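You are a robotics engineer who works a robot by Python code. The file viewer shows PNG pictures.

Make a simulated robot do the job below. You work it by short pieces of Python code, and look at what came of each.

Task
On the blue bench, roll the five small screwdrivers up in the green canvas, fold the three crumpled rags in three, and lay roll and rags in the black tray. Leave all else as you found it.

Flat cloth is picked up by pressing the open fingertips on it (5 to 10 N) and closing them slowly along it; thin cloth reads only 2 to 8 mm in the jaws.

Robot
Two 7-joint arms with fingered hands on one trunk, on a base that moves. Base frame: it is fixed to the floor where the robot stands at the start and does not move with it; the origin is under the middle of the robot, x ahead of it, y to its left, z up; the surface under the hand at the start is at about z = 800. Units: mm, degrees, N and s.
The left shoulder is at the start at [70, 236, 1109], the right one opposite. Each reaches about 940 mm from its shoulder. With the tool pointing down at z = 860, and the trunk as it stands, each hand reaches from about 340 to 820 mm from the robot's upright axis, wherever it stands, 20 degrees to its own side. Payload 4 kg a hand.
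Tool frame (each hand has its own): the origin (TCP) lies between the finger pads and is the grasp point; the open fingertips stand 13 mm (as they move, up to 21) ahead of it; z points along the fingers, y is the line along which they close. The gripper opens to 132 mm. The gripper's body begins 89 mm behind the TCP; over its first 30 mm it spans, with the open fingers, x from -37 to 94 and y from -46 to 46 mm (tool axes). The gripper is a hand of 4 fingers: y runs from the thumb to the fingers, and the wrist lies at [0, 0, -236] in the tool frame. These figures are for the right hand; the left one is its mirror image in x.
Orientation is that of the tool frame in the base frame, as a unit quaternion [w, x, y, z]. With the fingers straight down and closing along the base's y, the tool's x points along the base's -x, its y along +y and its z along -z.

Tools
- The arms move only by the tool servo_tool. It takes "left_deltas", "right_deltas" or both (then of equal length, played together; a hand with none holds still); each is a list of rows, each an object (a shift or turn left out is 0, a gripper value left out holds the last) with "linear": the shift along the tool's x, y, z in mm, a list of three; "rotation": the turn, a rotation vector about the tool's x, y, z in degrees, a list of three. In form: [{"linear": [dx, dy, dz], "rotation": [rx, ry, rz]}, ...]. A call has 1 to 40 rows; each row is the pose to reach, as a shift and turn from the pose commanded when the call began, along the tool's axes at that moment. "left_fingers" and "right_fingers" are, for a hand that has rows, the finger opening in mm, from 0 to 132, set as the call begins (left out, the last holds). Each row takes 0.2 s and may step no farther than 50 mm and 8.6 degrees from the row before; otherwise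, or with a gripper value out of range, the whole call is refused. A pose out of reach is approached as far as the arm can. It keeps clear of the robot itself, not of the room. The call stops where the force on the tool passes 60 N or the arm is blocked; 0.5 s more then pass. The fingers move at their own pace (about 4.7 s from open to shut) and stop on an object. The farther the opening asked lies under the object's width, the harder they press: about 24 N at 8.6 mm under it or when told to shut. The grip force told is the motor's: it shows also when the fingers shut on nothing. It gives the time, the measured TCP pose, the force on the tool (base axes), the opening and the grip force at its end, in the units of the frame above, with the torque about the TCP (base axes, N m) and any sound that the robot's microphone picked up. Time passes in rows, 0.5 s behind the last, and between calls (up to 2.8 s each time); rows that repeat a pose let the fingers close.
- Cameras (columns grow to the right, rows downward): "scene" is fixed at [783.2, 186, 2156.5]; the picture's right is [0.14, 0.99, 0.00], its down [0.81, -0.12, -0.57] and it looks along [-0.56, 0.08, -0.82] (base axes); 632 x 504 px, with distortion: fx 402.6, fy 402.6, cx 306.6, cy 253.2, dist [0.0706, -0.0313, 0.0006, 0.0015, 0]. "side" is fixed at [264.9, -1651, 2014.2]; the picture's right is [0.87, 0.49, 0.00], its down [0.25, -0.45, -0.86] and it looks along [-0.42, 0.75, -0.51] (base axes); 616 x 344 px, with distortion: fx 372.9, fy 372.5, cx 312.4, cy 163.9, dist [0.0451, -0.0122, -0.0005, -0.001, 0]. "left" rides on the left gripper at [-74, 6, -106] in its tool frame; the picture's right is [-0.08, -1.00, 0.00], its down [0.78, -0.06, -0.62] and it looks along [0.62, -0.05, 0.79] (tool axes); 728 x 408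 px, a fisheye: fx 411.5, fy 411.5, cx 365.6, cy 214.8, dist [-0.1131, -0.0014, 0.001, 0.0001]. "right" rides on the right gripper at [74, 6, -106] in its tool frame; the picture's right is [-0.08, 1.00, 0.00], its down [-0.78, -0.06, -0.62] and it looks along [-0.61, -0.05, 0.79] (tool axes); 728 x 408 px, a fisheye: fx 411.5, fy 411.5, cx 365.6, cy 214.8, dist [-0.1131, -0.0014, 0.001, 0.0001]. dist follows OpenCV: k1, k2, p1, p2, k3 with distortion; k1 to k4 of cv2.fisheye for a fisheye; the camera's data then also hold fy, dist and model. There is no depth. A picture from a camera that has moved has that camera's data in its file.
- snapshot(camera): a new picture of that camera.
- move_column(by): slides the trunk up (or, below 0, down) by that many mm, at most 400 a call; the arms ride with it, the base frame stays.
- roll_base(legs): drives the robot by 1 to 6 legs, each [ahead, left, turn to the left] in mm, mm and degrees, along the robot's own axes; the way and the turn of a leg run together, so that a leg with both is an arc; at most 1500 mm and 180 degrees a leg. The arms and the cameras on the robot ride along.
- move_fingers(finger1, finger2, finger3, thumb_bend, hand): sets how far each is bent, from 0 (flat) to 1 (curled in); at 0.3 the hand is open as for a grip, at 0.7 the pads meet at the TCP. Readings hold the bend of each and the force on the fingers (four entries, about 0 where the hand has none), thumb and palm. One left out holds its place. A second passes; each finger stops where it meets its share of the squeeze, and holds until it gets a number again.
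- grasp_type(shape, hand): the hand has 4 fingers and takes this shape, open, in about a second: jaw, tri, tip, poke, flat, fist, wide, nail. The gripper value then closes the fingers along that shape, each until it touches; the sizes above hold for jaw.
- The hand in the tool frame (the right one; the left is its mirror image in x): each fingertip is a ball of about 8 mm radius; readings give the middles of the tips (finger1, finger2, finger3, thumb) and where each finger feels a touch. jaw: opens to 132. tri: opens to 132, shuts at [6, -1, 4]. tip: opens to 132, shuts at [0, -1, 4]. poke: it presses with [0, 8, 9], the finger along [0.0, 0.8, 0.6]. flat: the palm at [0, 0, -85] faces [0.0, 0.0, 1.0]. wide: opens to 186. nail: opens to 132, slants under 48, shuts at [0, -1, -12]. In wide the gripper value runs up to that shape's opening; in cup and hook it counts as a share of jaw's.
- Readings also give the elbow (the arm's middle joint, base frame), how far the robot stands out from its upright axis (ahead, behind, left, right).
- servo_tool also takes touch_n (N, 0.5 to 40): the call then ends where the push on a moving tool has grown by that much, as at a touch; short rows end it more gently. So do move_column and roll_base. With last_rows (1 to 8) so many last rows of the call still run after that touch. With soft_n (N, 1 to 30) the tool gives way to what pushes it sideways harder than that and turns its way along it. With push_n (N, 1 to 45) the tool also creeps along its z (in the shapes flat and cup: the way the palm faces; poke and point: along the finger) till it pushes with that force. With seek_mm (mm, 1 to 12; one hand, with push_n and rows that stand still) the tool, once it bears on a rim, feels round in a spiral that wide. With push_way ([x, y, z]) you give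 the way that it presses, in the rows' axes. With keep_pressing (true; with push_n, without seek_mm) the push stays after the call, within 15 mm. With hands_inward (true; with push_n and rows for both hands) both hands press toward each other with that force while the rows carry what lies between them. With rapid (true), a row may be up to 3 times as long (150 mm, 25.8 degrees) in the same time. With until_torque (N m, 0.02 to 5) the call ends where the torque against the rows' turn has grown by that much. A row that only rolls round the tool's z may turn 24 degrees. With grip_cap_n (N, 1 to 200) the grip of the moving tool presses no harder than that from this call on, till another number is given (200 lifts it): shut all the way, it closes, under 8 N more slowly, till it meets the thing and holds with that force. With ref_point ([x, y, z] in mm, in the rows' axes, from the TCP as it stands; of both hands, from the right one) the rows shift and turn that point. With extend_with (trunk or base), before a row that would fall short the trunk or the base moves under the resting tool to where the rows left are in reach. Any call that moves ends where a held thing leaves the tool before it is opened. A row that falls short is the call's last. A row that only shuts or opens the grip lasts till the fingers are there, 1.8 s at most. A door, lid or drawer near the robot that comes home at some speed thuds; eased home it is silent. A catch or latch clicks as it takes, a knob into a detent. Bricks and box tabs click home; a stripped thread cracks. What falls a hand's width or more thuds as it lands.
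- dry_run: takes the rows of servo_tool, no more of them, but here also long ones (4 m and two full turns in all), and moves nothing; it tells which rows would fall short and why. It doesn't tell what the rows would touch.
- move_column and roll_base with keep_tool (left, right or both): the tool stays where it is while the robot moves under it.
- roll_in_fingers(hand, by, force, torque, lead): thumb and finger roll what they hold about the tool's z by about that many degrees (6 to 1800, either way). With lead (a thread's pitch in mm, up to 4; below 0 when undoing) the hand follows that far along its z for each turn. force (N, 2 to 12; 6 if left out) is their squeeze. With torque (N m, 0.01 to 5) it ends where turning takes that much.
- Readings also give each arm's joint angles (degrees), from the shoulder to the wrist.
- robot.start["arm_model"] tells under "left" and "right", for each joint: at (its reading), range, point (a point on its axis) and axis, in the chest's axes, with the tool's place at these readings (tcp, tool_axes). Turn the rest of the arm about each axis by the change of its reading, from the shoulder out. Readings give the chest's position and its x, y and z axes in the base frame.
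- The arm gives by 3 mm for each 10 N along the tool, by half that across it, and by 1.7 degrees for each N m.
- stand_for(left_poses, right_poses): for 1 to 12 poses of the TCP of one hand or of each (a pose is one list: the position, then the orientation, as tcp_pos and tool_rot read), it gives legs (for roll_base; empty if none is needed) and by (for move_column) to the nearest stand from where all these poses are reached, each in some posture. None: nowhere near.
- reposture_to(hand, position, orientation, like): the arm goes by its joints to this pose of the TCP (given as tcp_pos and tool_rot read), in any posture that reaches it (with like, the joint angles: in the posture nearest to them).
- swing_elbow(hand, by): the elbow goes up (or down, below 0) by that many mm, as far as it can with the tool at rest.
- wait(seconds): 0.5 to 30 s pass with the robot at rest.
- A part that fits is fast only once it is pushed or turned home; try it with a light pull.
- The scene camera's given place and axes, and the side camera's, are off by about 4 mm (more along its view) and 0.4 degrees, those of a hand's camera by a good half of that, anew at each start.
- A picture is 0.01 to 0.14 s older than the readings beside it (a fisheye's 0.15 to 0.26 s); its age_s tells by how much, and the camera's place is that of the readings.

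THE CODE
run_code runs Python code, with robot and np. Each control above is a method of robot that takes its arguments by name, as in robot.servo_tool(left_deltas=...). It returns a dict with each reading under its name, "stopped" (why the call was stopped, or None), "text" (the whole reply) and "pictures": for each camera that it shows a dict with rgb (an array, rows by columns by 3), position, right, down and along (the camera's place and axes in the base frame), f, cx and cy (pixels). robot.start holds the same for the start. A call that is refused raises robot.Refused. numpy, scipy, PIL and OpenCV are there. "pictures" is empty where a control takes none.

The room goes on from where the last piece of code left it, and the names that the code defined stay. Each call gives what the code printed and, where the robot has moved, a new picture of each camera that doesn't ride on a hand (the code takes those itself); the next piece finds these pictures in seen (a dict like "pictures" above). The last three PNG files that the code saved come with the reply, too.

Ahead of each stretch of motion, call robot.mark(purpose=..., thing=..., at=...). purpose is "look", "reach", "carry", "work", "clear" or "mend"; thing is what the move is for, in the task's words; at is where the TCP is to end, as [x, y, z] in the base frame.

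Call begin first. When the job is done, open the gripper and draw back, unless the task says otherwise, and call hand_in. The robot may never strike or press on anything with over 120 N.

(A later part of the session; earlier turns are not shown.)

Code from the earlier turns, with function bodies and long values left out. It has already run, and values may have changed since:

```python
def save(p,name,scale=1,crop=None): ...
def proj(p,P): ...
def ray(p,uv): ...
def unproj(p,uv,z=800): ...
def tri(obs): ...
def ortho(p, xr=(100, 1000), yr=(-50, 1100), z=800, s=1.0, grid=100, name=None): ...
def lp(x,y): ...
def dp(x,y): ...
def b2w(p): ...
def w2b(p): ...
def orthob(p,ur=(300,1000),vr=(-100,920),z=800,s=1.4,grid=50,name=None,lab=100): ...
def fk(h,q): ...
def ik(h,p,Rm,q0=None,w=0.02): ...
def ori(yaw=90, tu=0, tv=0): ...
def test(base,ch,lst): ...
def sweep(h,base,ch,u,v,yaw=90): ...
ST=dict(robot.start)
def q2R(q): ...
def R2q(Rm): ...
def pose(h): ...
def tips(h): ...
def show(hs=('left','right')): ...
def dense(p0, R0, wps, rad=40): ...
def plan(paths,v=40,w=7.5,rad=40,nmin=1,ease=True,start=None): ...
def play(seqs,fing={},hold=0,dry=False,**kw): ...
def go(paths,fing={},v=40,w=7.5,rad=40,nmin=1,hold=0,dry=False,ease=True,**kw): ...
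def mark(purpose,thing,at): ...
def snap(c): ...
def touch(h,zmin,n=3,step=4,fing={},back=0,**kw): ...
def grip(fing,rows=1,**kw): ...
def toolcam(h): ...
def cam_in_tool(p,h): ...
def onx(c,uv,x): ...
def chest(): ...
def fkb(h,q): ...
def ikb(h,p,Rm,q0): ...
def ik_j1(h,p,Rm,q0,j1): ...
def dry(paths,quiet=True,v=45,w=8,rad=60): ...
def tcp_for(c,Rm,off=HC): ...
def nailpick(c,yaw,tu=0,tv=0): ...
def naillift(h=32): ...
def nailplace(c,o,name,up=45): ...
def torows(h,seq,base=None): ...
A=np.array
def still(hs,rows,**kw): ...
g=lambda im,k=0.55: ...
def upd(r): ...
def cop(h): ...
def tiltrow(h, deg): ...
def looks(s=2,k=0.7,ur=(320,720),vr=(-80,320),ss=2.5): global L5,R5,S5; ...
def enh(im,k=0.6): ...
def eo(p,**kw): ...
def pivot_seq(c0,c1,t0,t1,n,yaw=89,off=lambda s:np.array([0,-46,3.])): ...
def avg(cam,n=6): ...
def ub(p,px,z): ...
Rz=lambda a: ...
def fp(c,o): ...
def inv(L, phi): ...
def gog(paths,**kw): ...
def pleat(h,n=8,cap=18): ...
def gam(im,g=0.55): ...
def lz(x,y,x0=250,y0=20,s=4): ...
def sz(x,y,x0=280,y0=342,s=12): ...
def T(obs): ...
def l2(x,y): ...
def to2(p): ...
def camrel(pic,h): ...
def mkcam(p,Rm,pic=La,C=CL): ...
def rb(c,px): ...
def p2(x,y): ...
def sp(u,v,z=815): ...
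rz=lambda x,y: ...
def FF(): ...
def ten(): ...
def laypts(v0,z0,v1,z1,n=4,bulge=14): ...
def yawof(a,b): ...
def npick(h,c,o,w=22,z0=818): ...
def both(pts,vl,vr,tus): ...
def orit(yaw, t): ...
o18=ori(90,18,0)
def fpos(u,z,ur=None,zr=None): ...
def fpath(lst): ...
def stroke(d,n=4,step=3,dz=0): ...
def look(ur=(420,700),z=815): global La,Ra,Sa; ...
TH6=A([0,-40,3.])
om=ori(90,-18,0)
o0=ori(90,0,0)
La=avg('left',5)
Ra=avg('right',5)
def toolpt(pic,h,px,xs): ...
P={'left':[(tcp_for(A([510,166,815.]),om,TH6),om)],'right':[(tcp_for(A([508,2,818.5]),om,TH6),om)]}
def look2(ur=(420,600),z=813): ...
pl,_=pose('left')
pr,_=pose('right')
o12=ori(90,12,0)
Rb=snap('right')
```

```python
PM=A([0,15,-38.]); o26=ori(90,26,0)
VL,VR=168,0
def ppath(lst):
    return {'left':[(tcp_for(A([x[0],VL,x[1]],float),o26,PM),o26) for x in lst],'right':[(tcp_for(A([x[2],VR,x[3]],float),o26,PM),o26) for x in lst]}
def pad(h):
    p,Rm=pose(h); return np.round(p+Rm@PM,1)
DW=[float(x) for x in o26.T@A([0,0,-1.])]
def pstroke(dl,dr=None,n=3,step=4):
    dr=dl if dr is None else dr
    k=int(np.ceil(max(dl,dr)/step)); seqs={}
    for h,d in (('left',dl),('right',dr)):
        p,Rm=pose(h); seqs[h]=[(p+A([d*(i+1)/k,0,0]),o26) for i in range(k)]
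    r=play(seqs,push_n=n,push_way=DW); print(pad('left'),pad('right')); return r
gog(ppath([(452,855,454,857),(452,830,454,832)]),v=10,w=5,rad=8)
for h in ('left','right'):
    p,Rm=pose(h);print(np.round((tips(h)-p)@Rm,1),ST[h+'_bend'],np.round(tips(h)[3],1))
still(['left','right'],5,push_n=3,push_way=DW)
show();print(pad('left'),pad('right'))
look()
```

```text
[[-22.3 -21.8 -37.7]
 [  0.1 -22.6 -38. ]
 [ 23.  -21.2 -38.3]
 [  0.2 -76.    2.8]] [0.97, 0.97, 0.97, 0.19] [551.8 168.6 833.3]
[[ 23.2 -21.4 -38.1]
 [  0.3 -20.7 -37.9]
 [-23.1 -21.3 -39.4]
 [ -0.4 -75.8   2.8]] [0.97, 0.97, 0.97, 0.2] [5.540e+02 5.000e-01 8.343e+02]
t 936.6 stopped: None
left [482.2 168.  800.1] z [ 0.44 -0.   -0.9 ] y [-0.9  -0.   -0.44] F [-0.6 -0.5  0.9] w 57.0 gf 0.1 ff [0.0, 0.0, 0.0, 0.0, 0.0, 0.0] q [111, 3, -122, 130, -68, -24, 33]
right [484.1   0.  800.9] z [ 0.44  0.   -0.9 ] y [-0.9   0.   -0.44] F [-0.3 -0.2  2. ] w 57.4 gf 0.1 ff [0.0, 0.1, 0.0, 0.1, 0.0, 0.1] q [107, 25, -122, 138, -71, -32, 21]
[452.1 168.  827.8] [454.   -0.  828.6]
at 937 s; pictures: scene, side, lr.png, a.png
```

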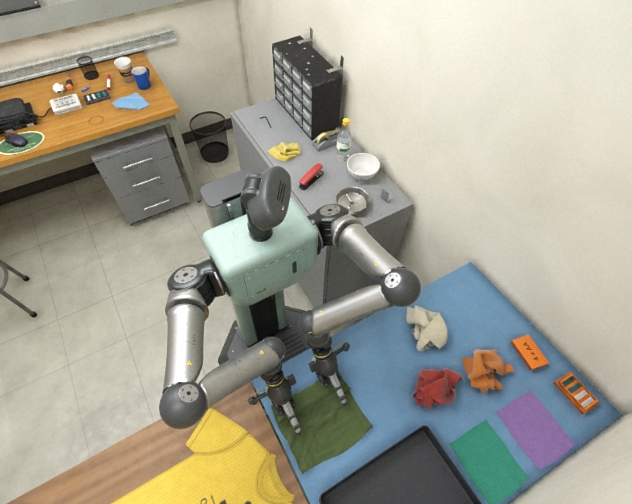

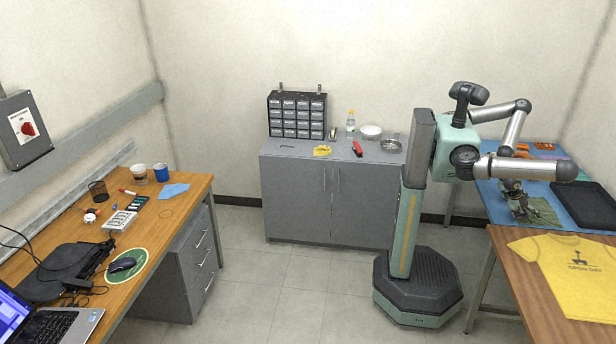

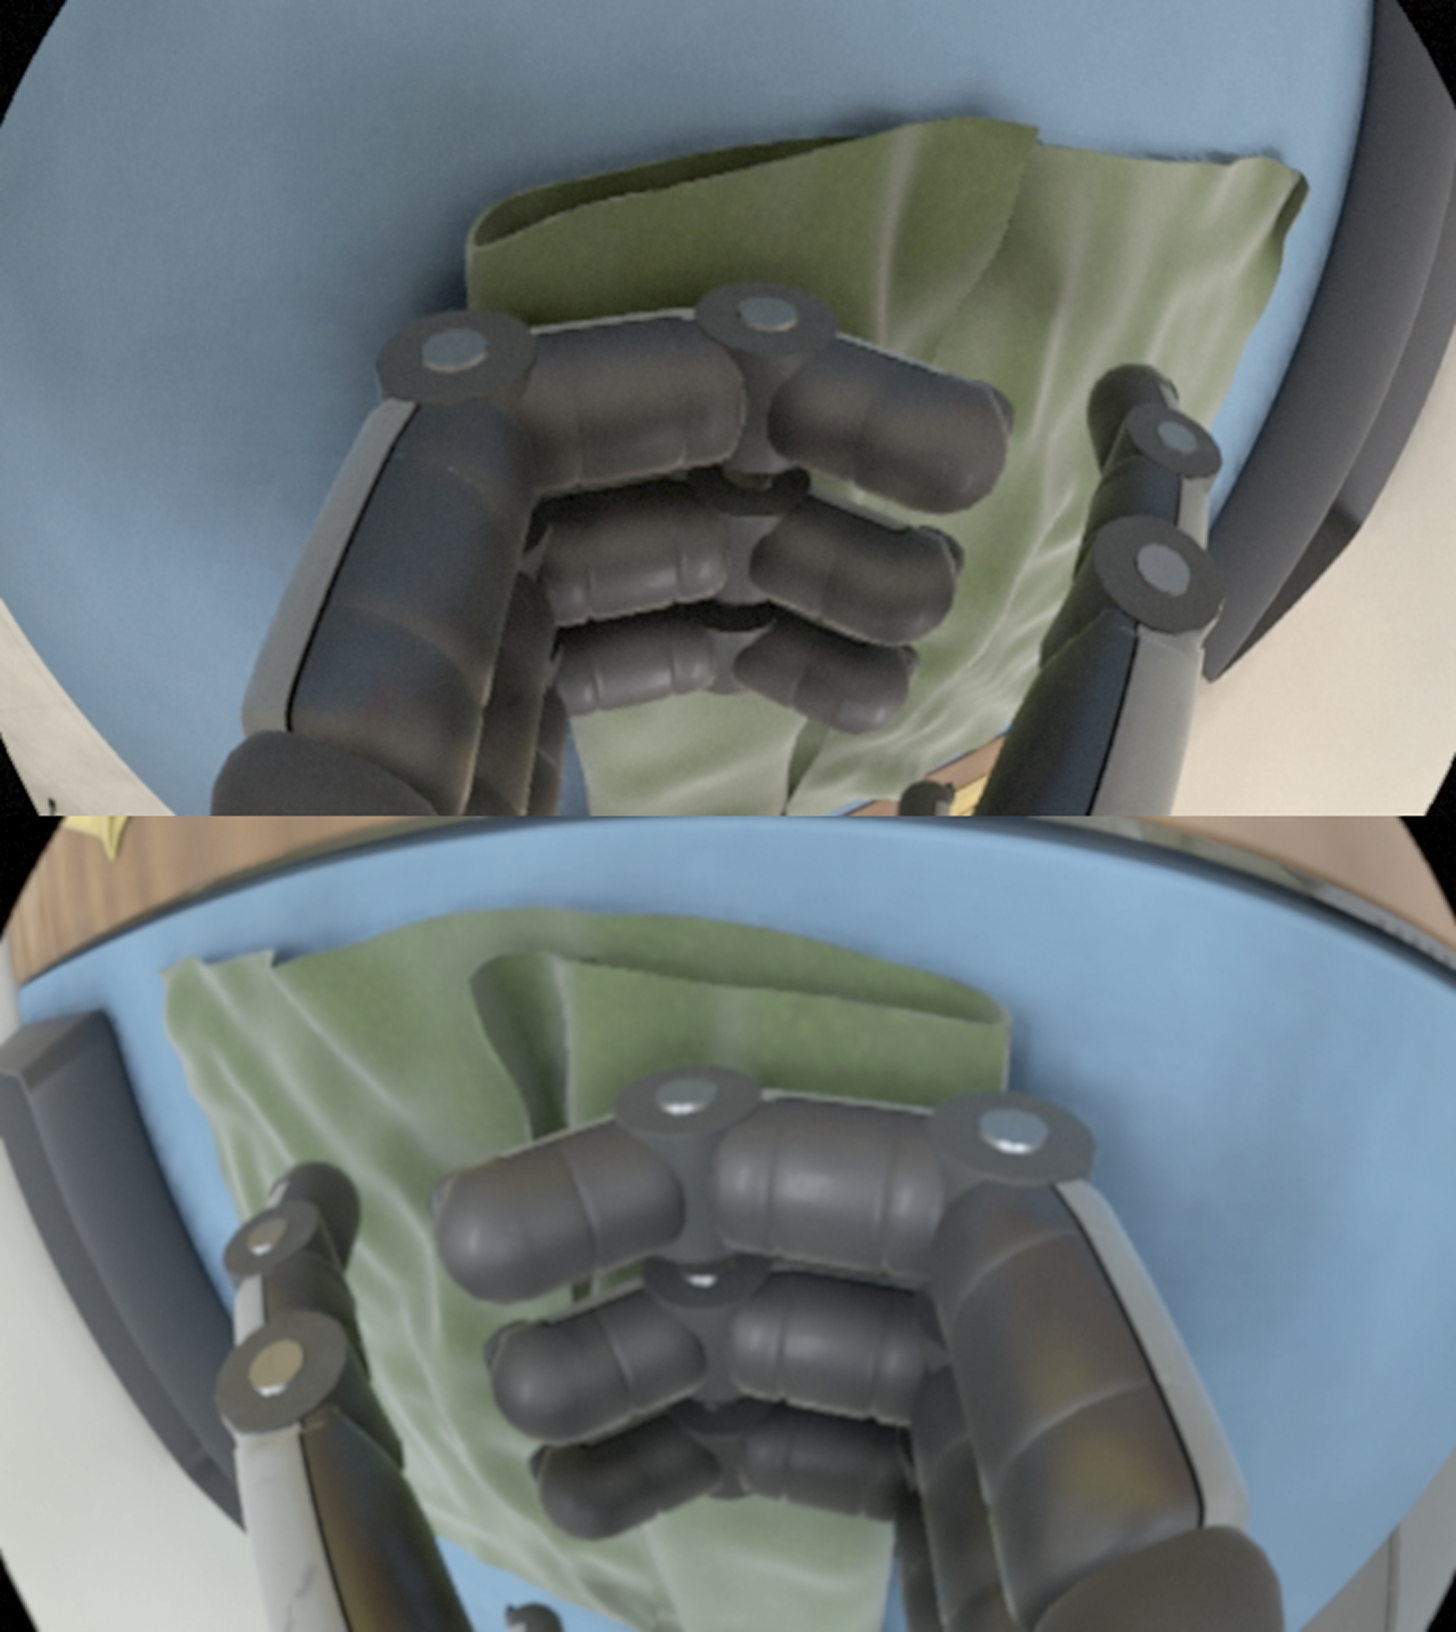

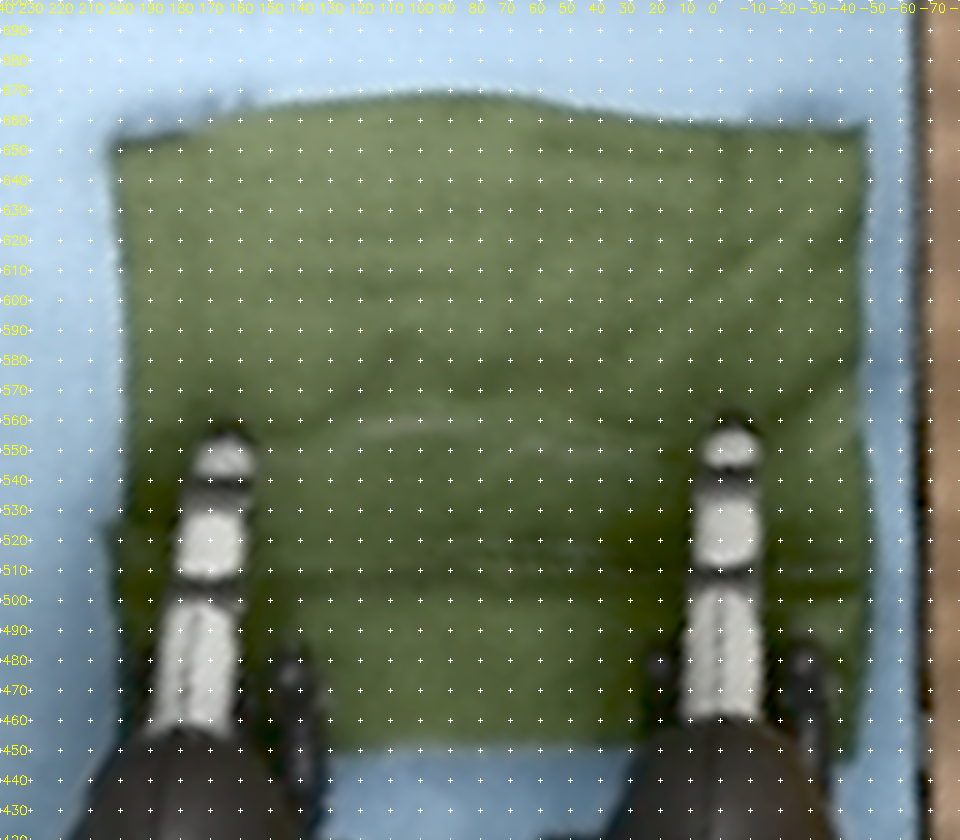

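```python
pstroke(72,n=3,step=4)
show()
look2(ur=(450,630))
```

```text
[523.9 167.9 827.6] [5.254e+02 1.000e-01 8.305e+02]
t 940.6 stopped: None
left [554.  168.  799.9] z [ 0.44  0.01 -0.9 ] y [-0.9   0.   -0.44] F [-1.4 -1.2  3. ] w 57.0 gf 0.0 ff [0.0, 0.0, 0.1, 0.0, 0.0, 0.0] q [110, 8, -123, 118, -62, -21, 17]
right [5.555e+02 3.000e-01 8.029e+02] z [ 0.44  0.01 -0.9 ] y [-0.9   0.   -0.44] F [-0.8 -0.3  3.6] w 57.4 gf 0.1 ff [0.0, 0.0, 0.1, 0.0, 0.0, 0.1] q [106, 29, -120, 126, -65, -28, 3]
at 941 s; pictures: scene, side, lr.png, a.png, c.png
```

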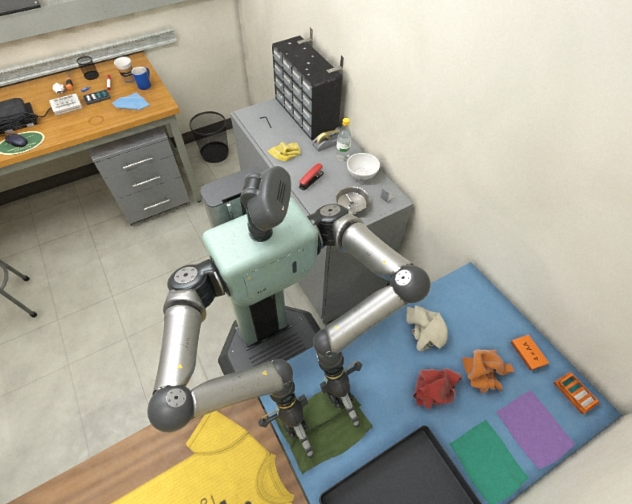

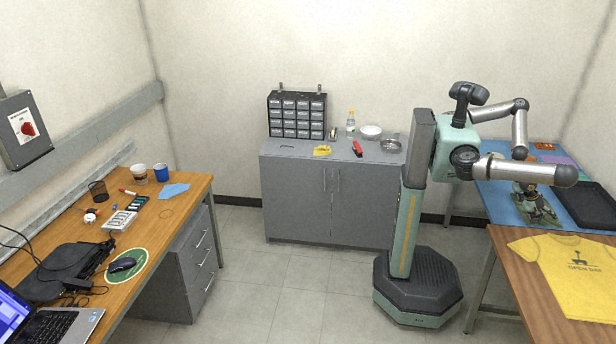

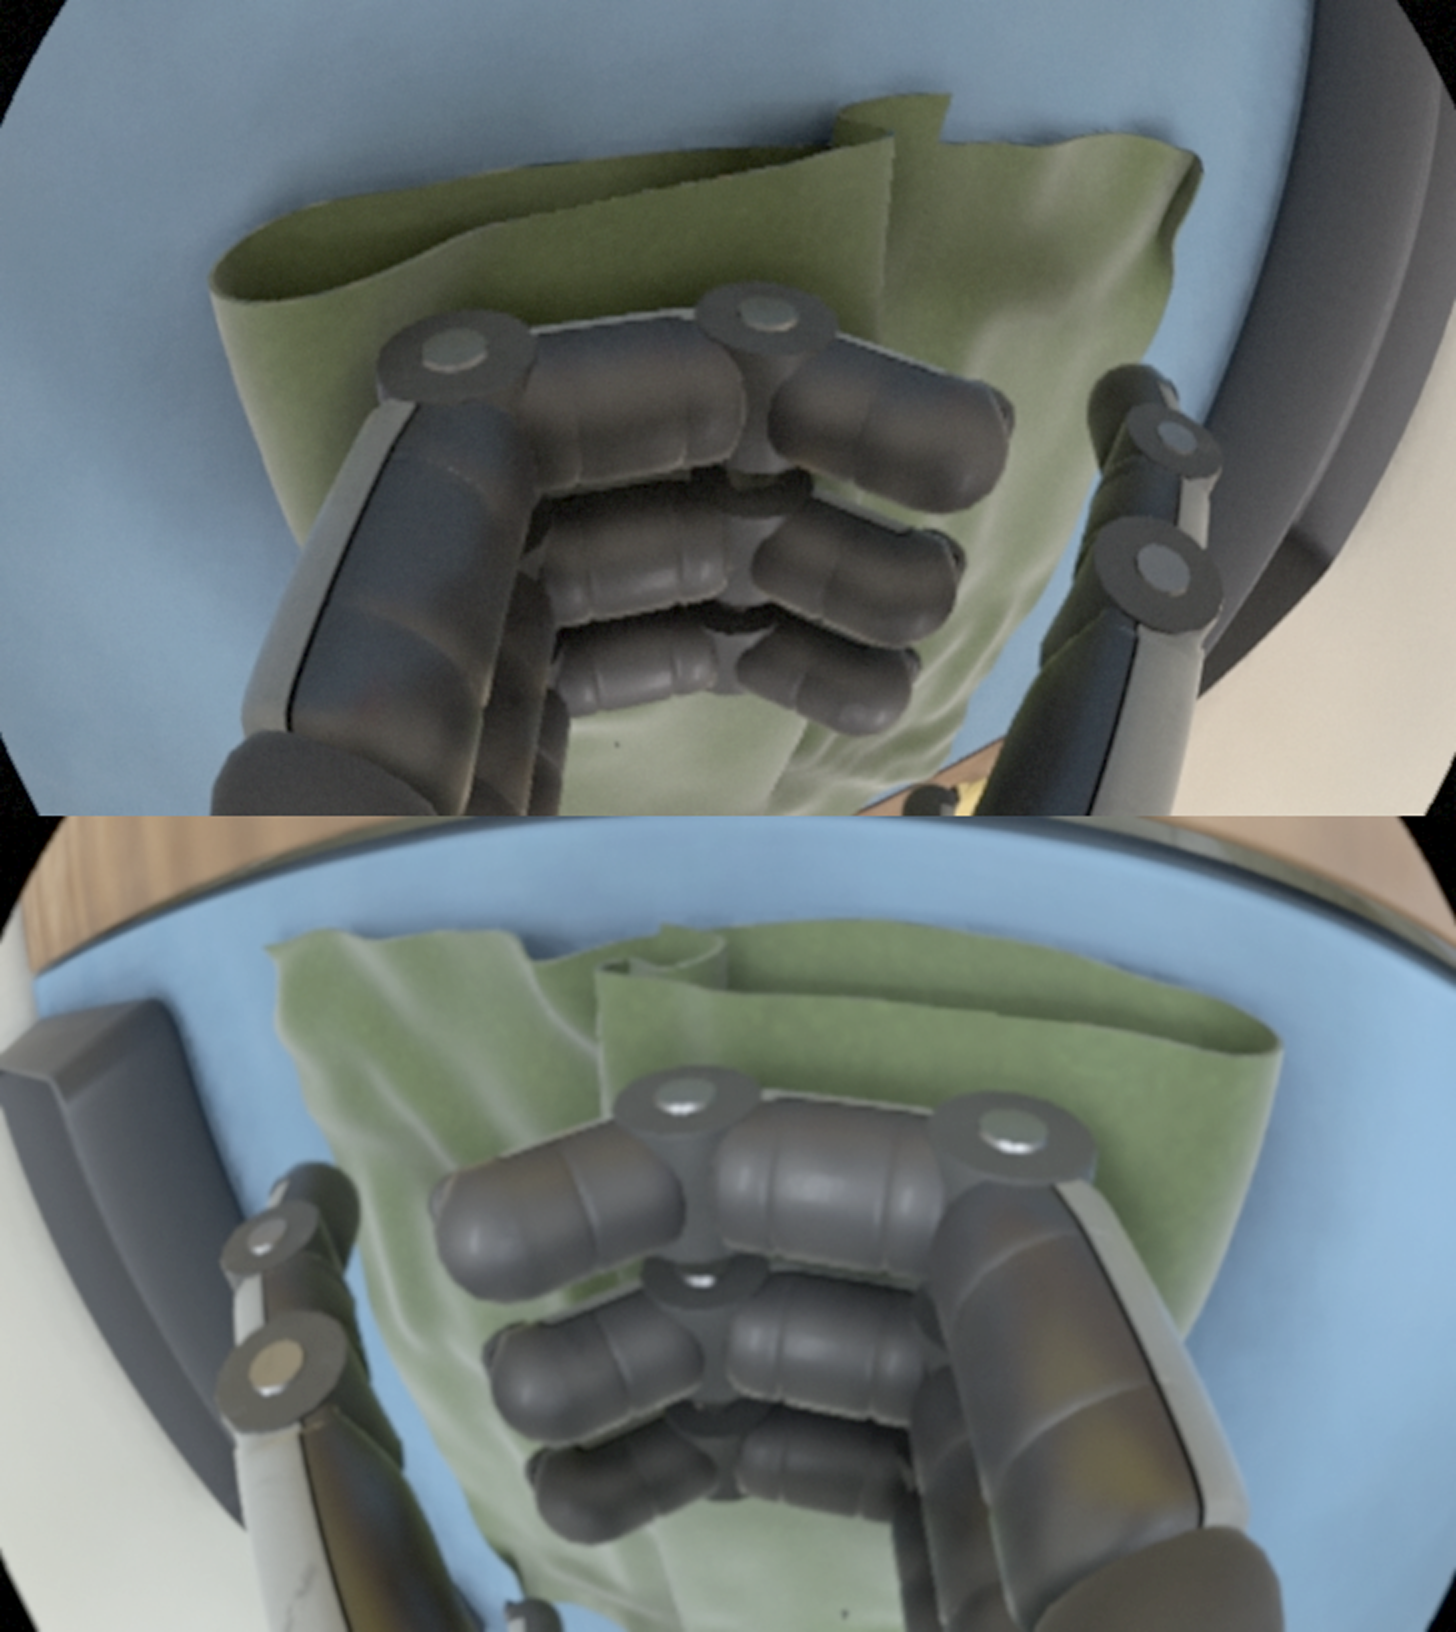

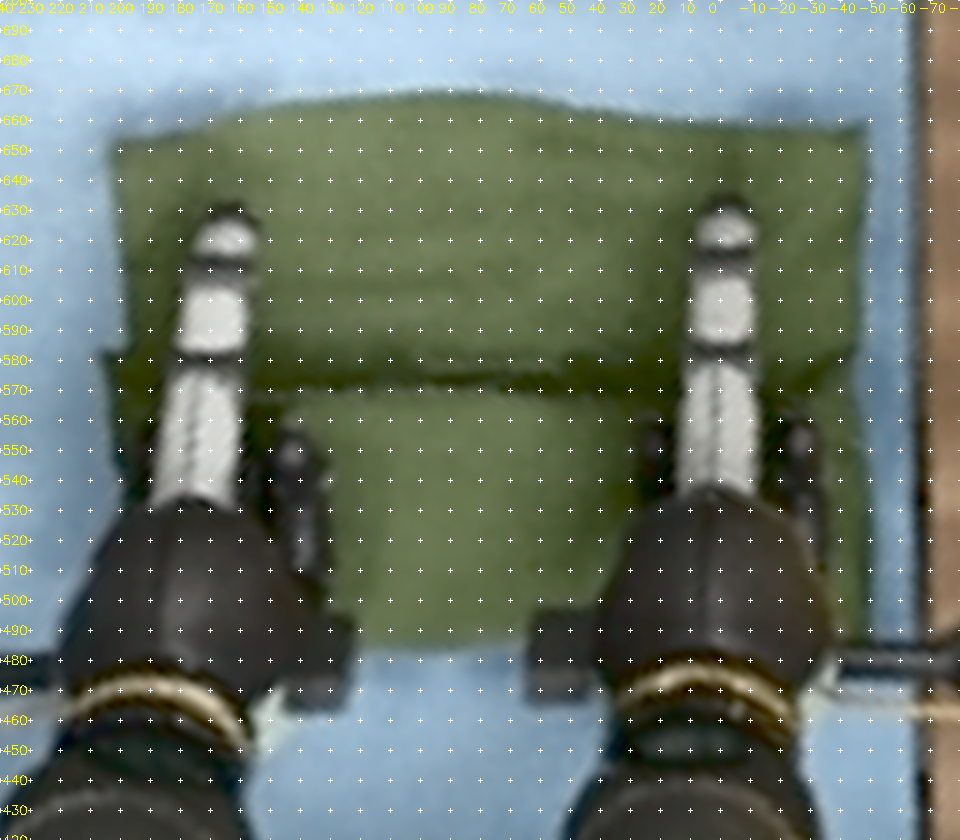

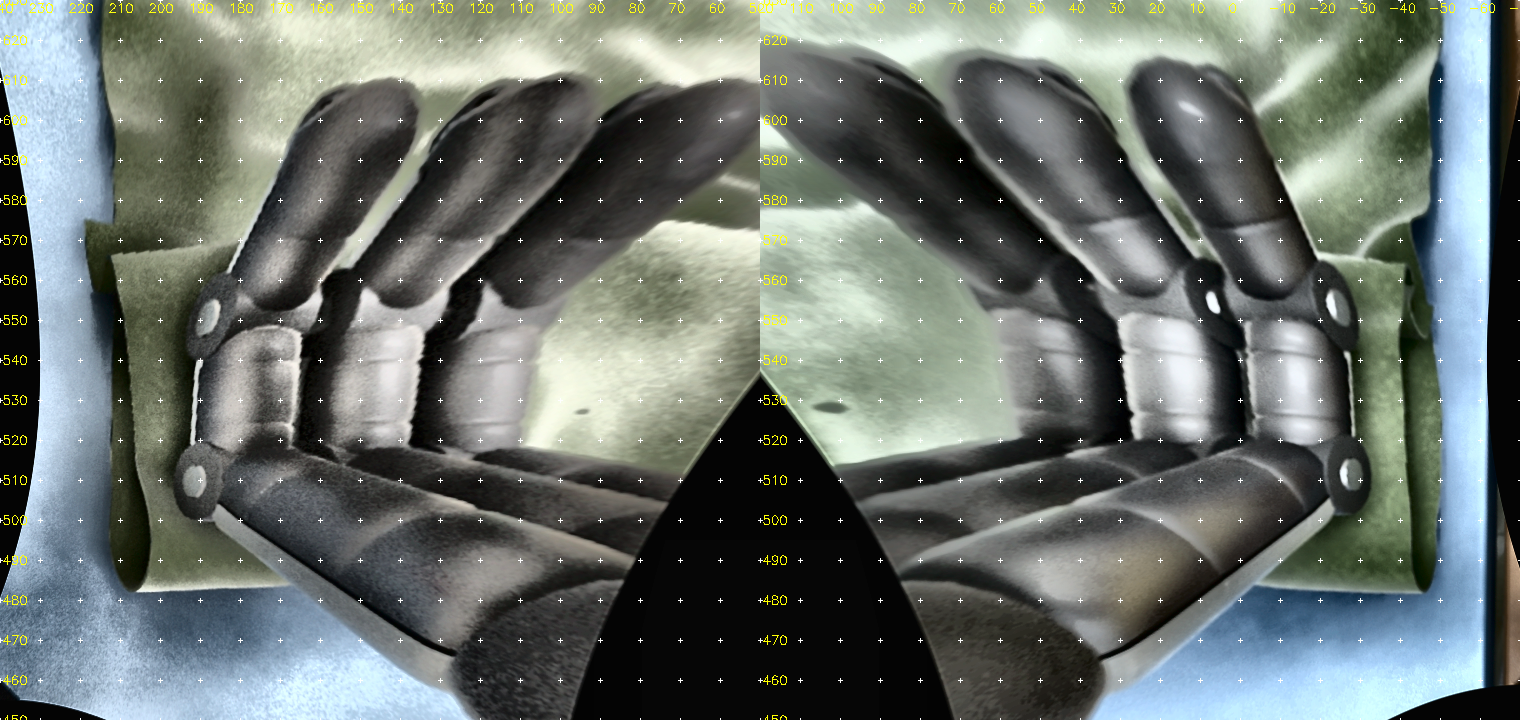

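```python
mark('mend','canvas roll: draw the loose first turn snug again',(470,168,800))
seqs={}
d=80;k=16
for h in ('left','right'):
    p,Rm=pose(h); seqs[h]=[(p+A([-d*(i+1)/k,0,0]),o26) for i in range(k)]
play(seqs,push_n=3,push_way=DW); print(pad('left'),pad('right'))
pl,_=pose('left');pr,_=pose('right')
gog({'left':[(pl+[0,0,30],o26),((560,185,885),ori(90,8,0)),((625,192,880),o0)],'right':[(pr+[0,0,30],o26),((560,-20,887),ori(90,8,0)),((628,-28,882),o0)]},v=20,w=6,rad=20)
mark('reach','green canvas: its far corners',(640,195,816))
upd(robot.grasp_type(shape='tip',hand='right'));upd(robot.grasp_type(shape='tip',hand='left'))
show()
look()
save(np.hstack([gam(eo(La,ur=(520,720),vr=(70,240),z=804,s=4,grid=10),0.7),gam(eo(Ra,ur=(520,720),vr=(-70,100),z=805,s=4,grid=10),0.7)]),'c.png')
```

```text
[443.5 168.2 818. ] [4.455e+02 3.000e-01 8.215e+02]
STOP: stopped in row 3 (left hand): the held thing left the tool; the commanded pose is now the measured one
t 947.0 stopped: None
left [494.9 168.5 843.4] z [ 0.42 -0.01 -0.91] y [-0.91 -0.   -0.42] F [25.7 -2.3 49.6] w 131.1 gf 0.0 ff [0.0, 0.0, 0.0, 0.0, 0.0, 0.0] q [114, 9, -116, 130, -69, -17, 28]
right [488.7   1.  842.8] z [ 0.37  0.01 -0.93] y [-0.93  0.01 -0.37] F [ 9.8 -0.8 41.3] w 129.2 gf 0.1 ff [0.1, 1.6, 0.1, 0.0, 0.1, 0.0] q [114, 28, -119, 138, -68, -20, 16]
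at 948 s; pictures: scene, side, lr.png, a.png, c.png
```

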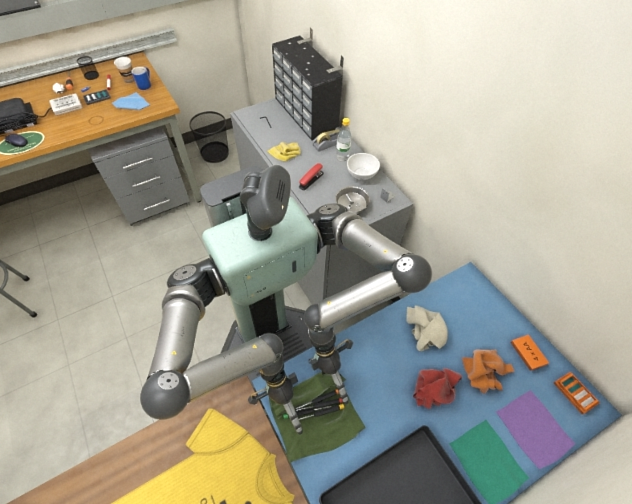

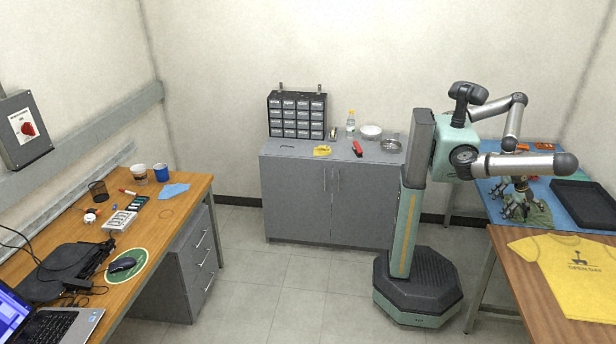

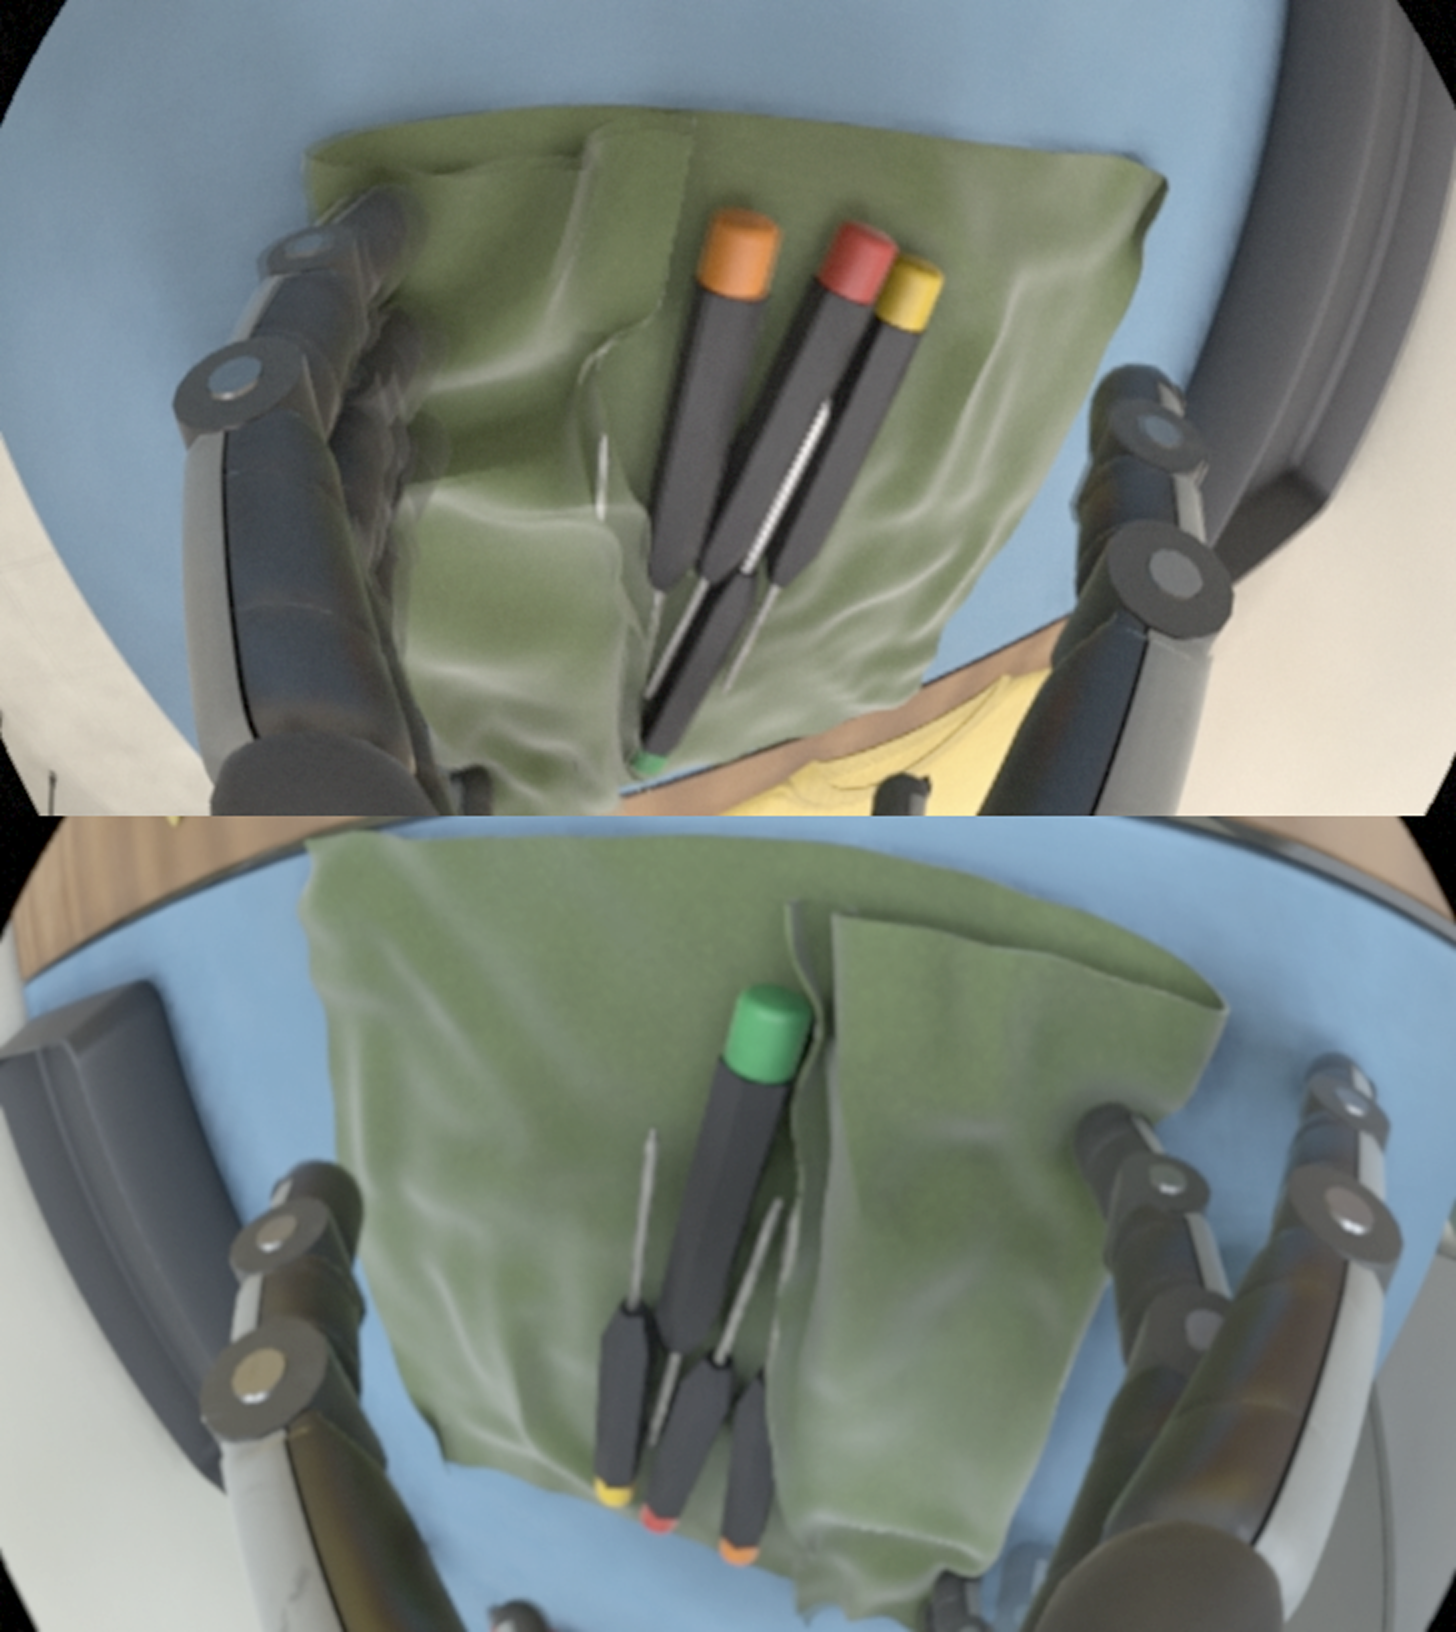

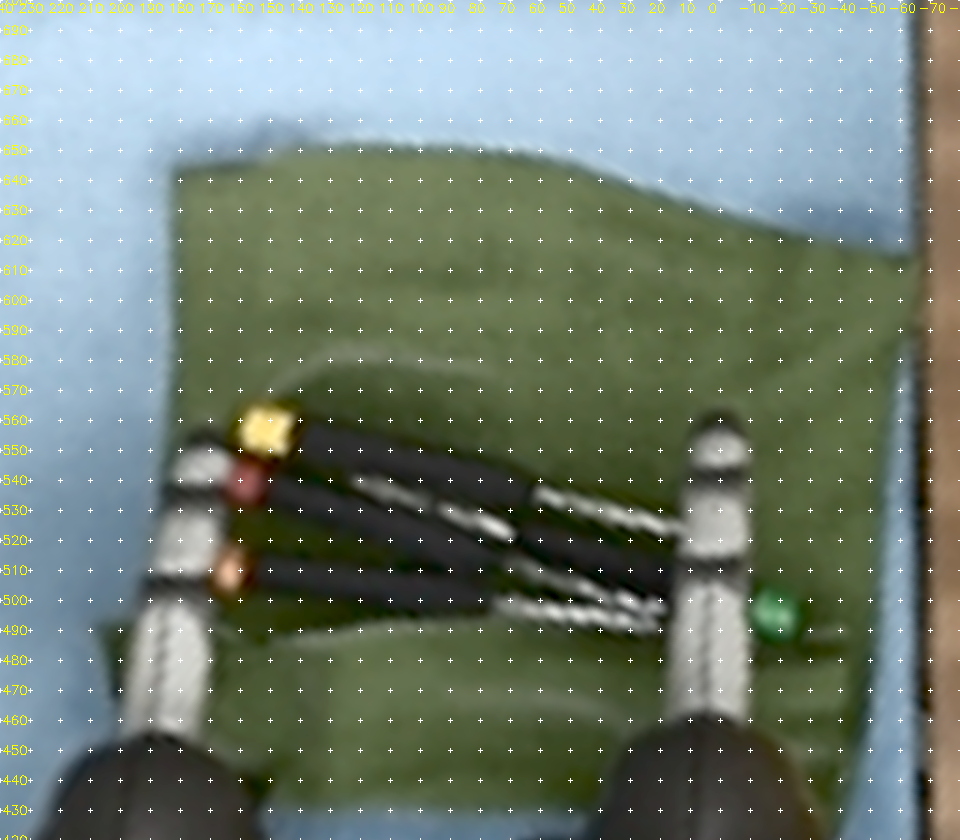

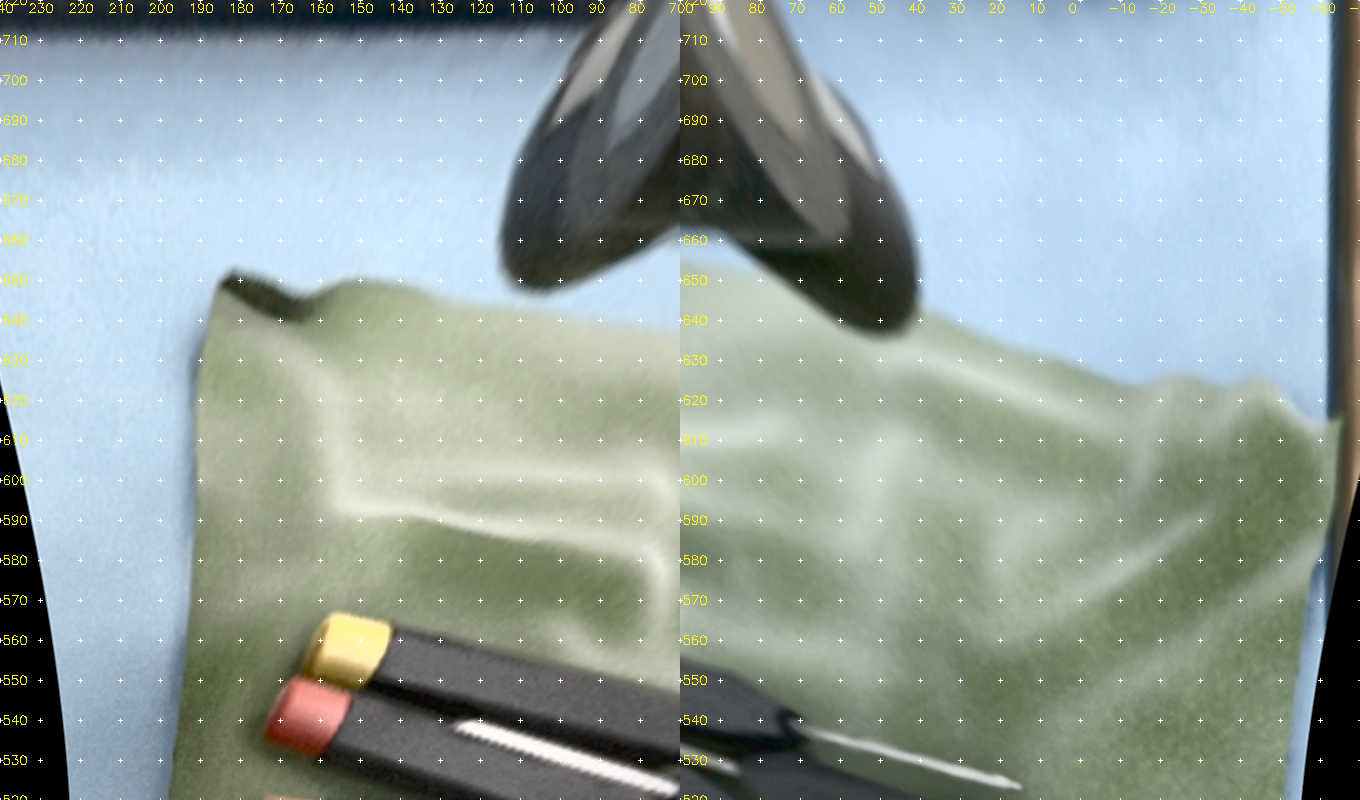

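```python
_gog0=gog
def gog(paths,**kw):
    r=_gog0(paths,**kw)
    if r.get('stopped') and 'touch_n' not in kw: raise RuntimeError('stopped: '+str(r['stopped']))
    return r
mark('mend','hands off the bench',(500,168,880))
pl,Rl=pose('left');pr,Rr=pose('right')
gog({'left':[(pl+[0,0,35],Rl),((500,185,895),ori(90,8,0))],'right':[(pr+[0,0,35],Rr),((495,-15,895),ori(90,8,0))]},v=12,w=6,rad=10)
show()
look()
save(np.hstack([gam(eo(La,ur=(410,610),vr=(50,240),z=807,s=4,grid=10),0.7),gam(eo(Ra,ur=(410,610),vr=(-70,120),z=809,s=4,grid=10),0.7)]),'c.png')
```

```text
t 950.4 stopped: None
left [488.7 187.5 876.8] z [ 0.14  0.01 -0.99] y [-0.99  0.   -0.14] F [-0.2 -0.3  0. ] w 131.9 gf 0.1 ff [0.1, 0.0, 0.0, 0.0, 0.0, 0.1] q [117, 19, -112, 124, -68, 7, 13]
right [489.1 -16.8 880.6] z [ 0.18 -0.01 -0.98] y [-0.98 -0.   -0.18] F [ 0.2 -0.6  0.2] w 131.5 gf 0.0 ff [0.0, 0.0, 0.1, 0.0, 0.1, 0.1] q [119, 35, -115, 133, -70, 2, 5]
at 950 s; pictures: scene, side, lr.png, a.png, c.png
```

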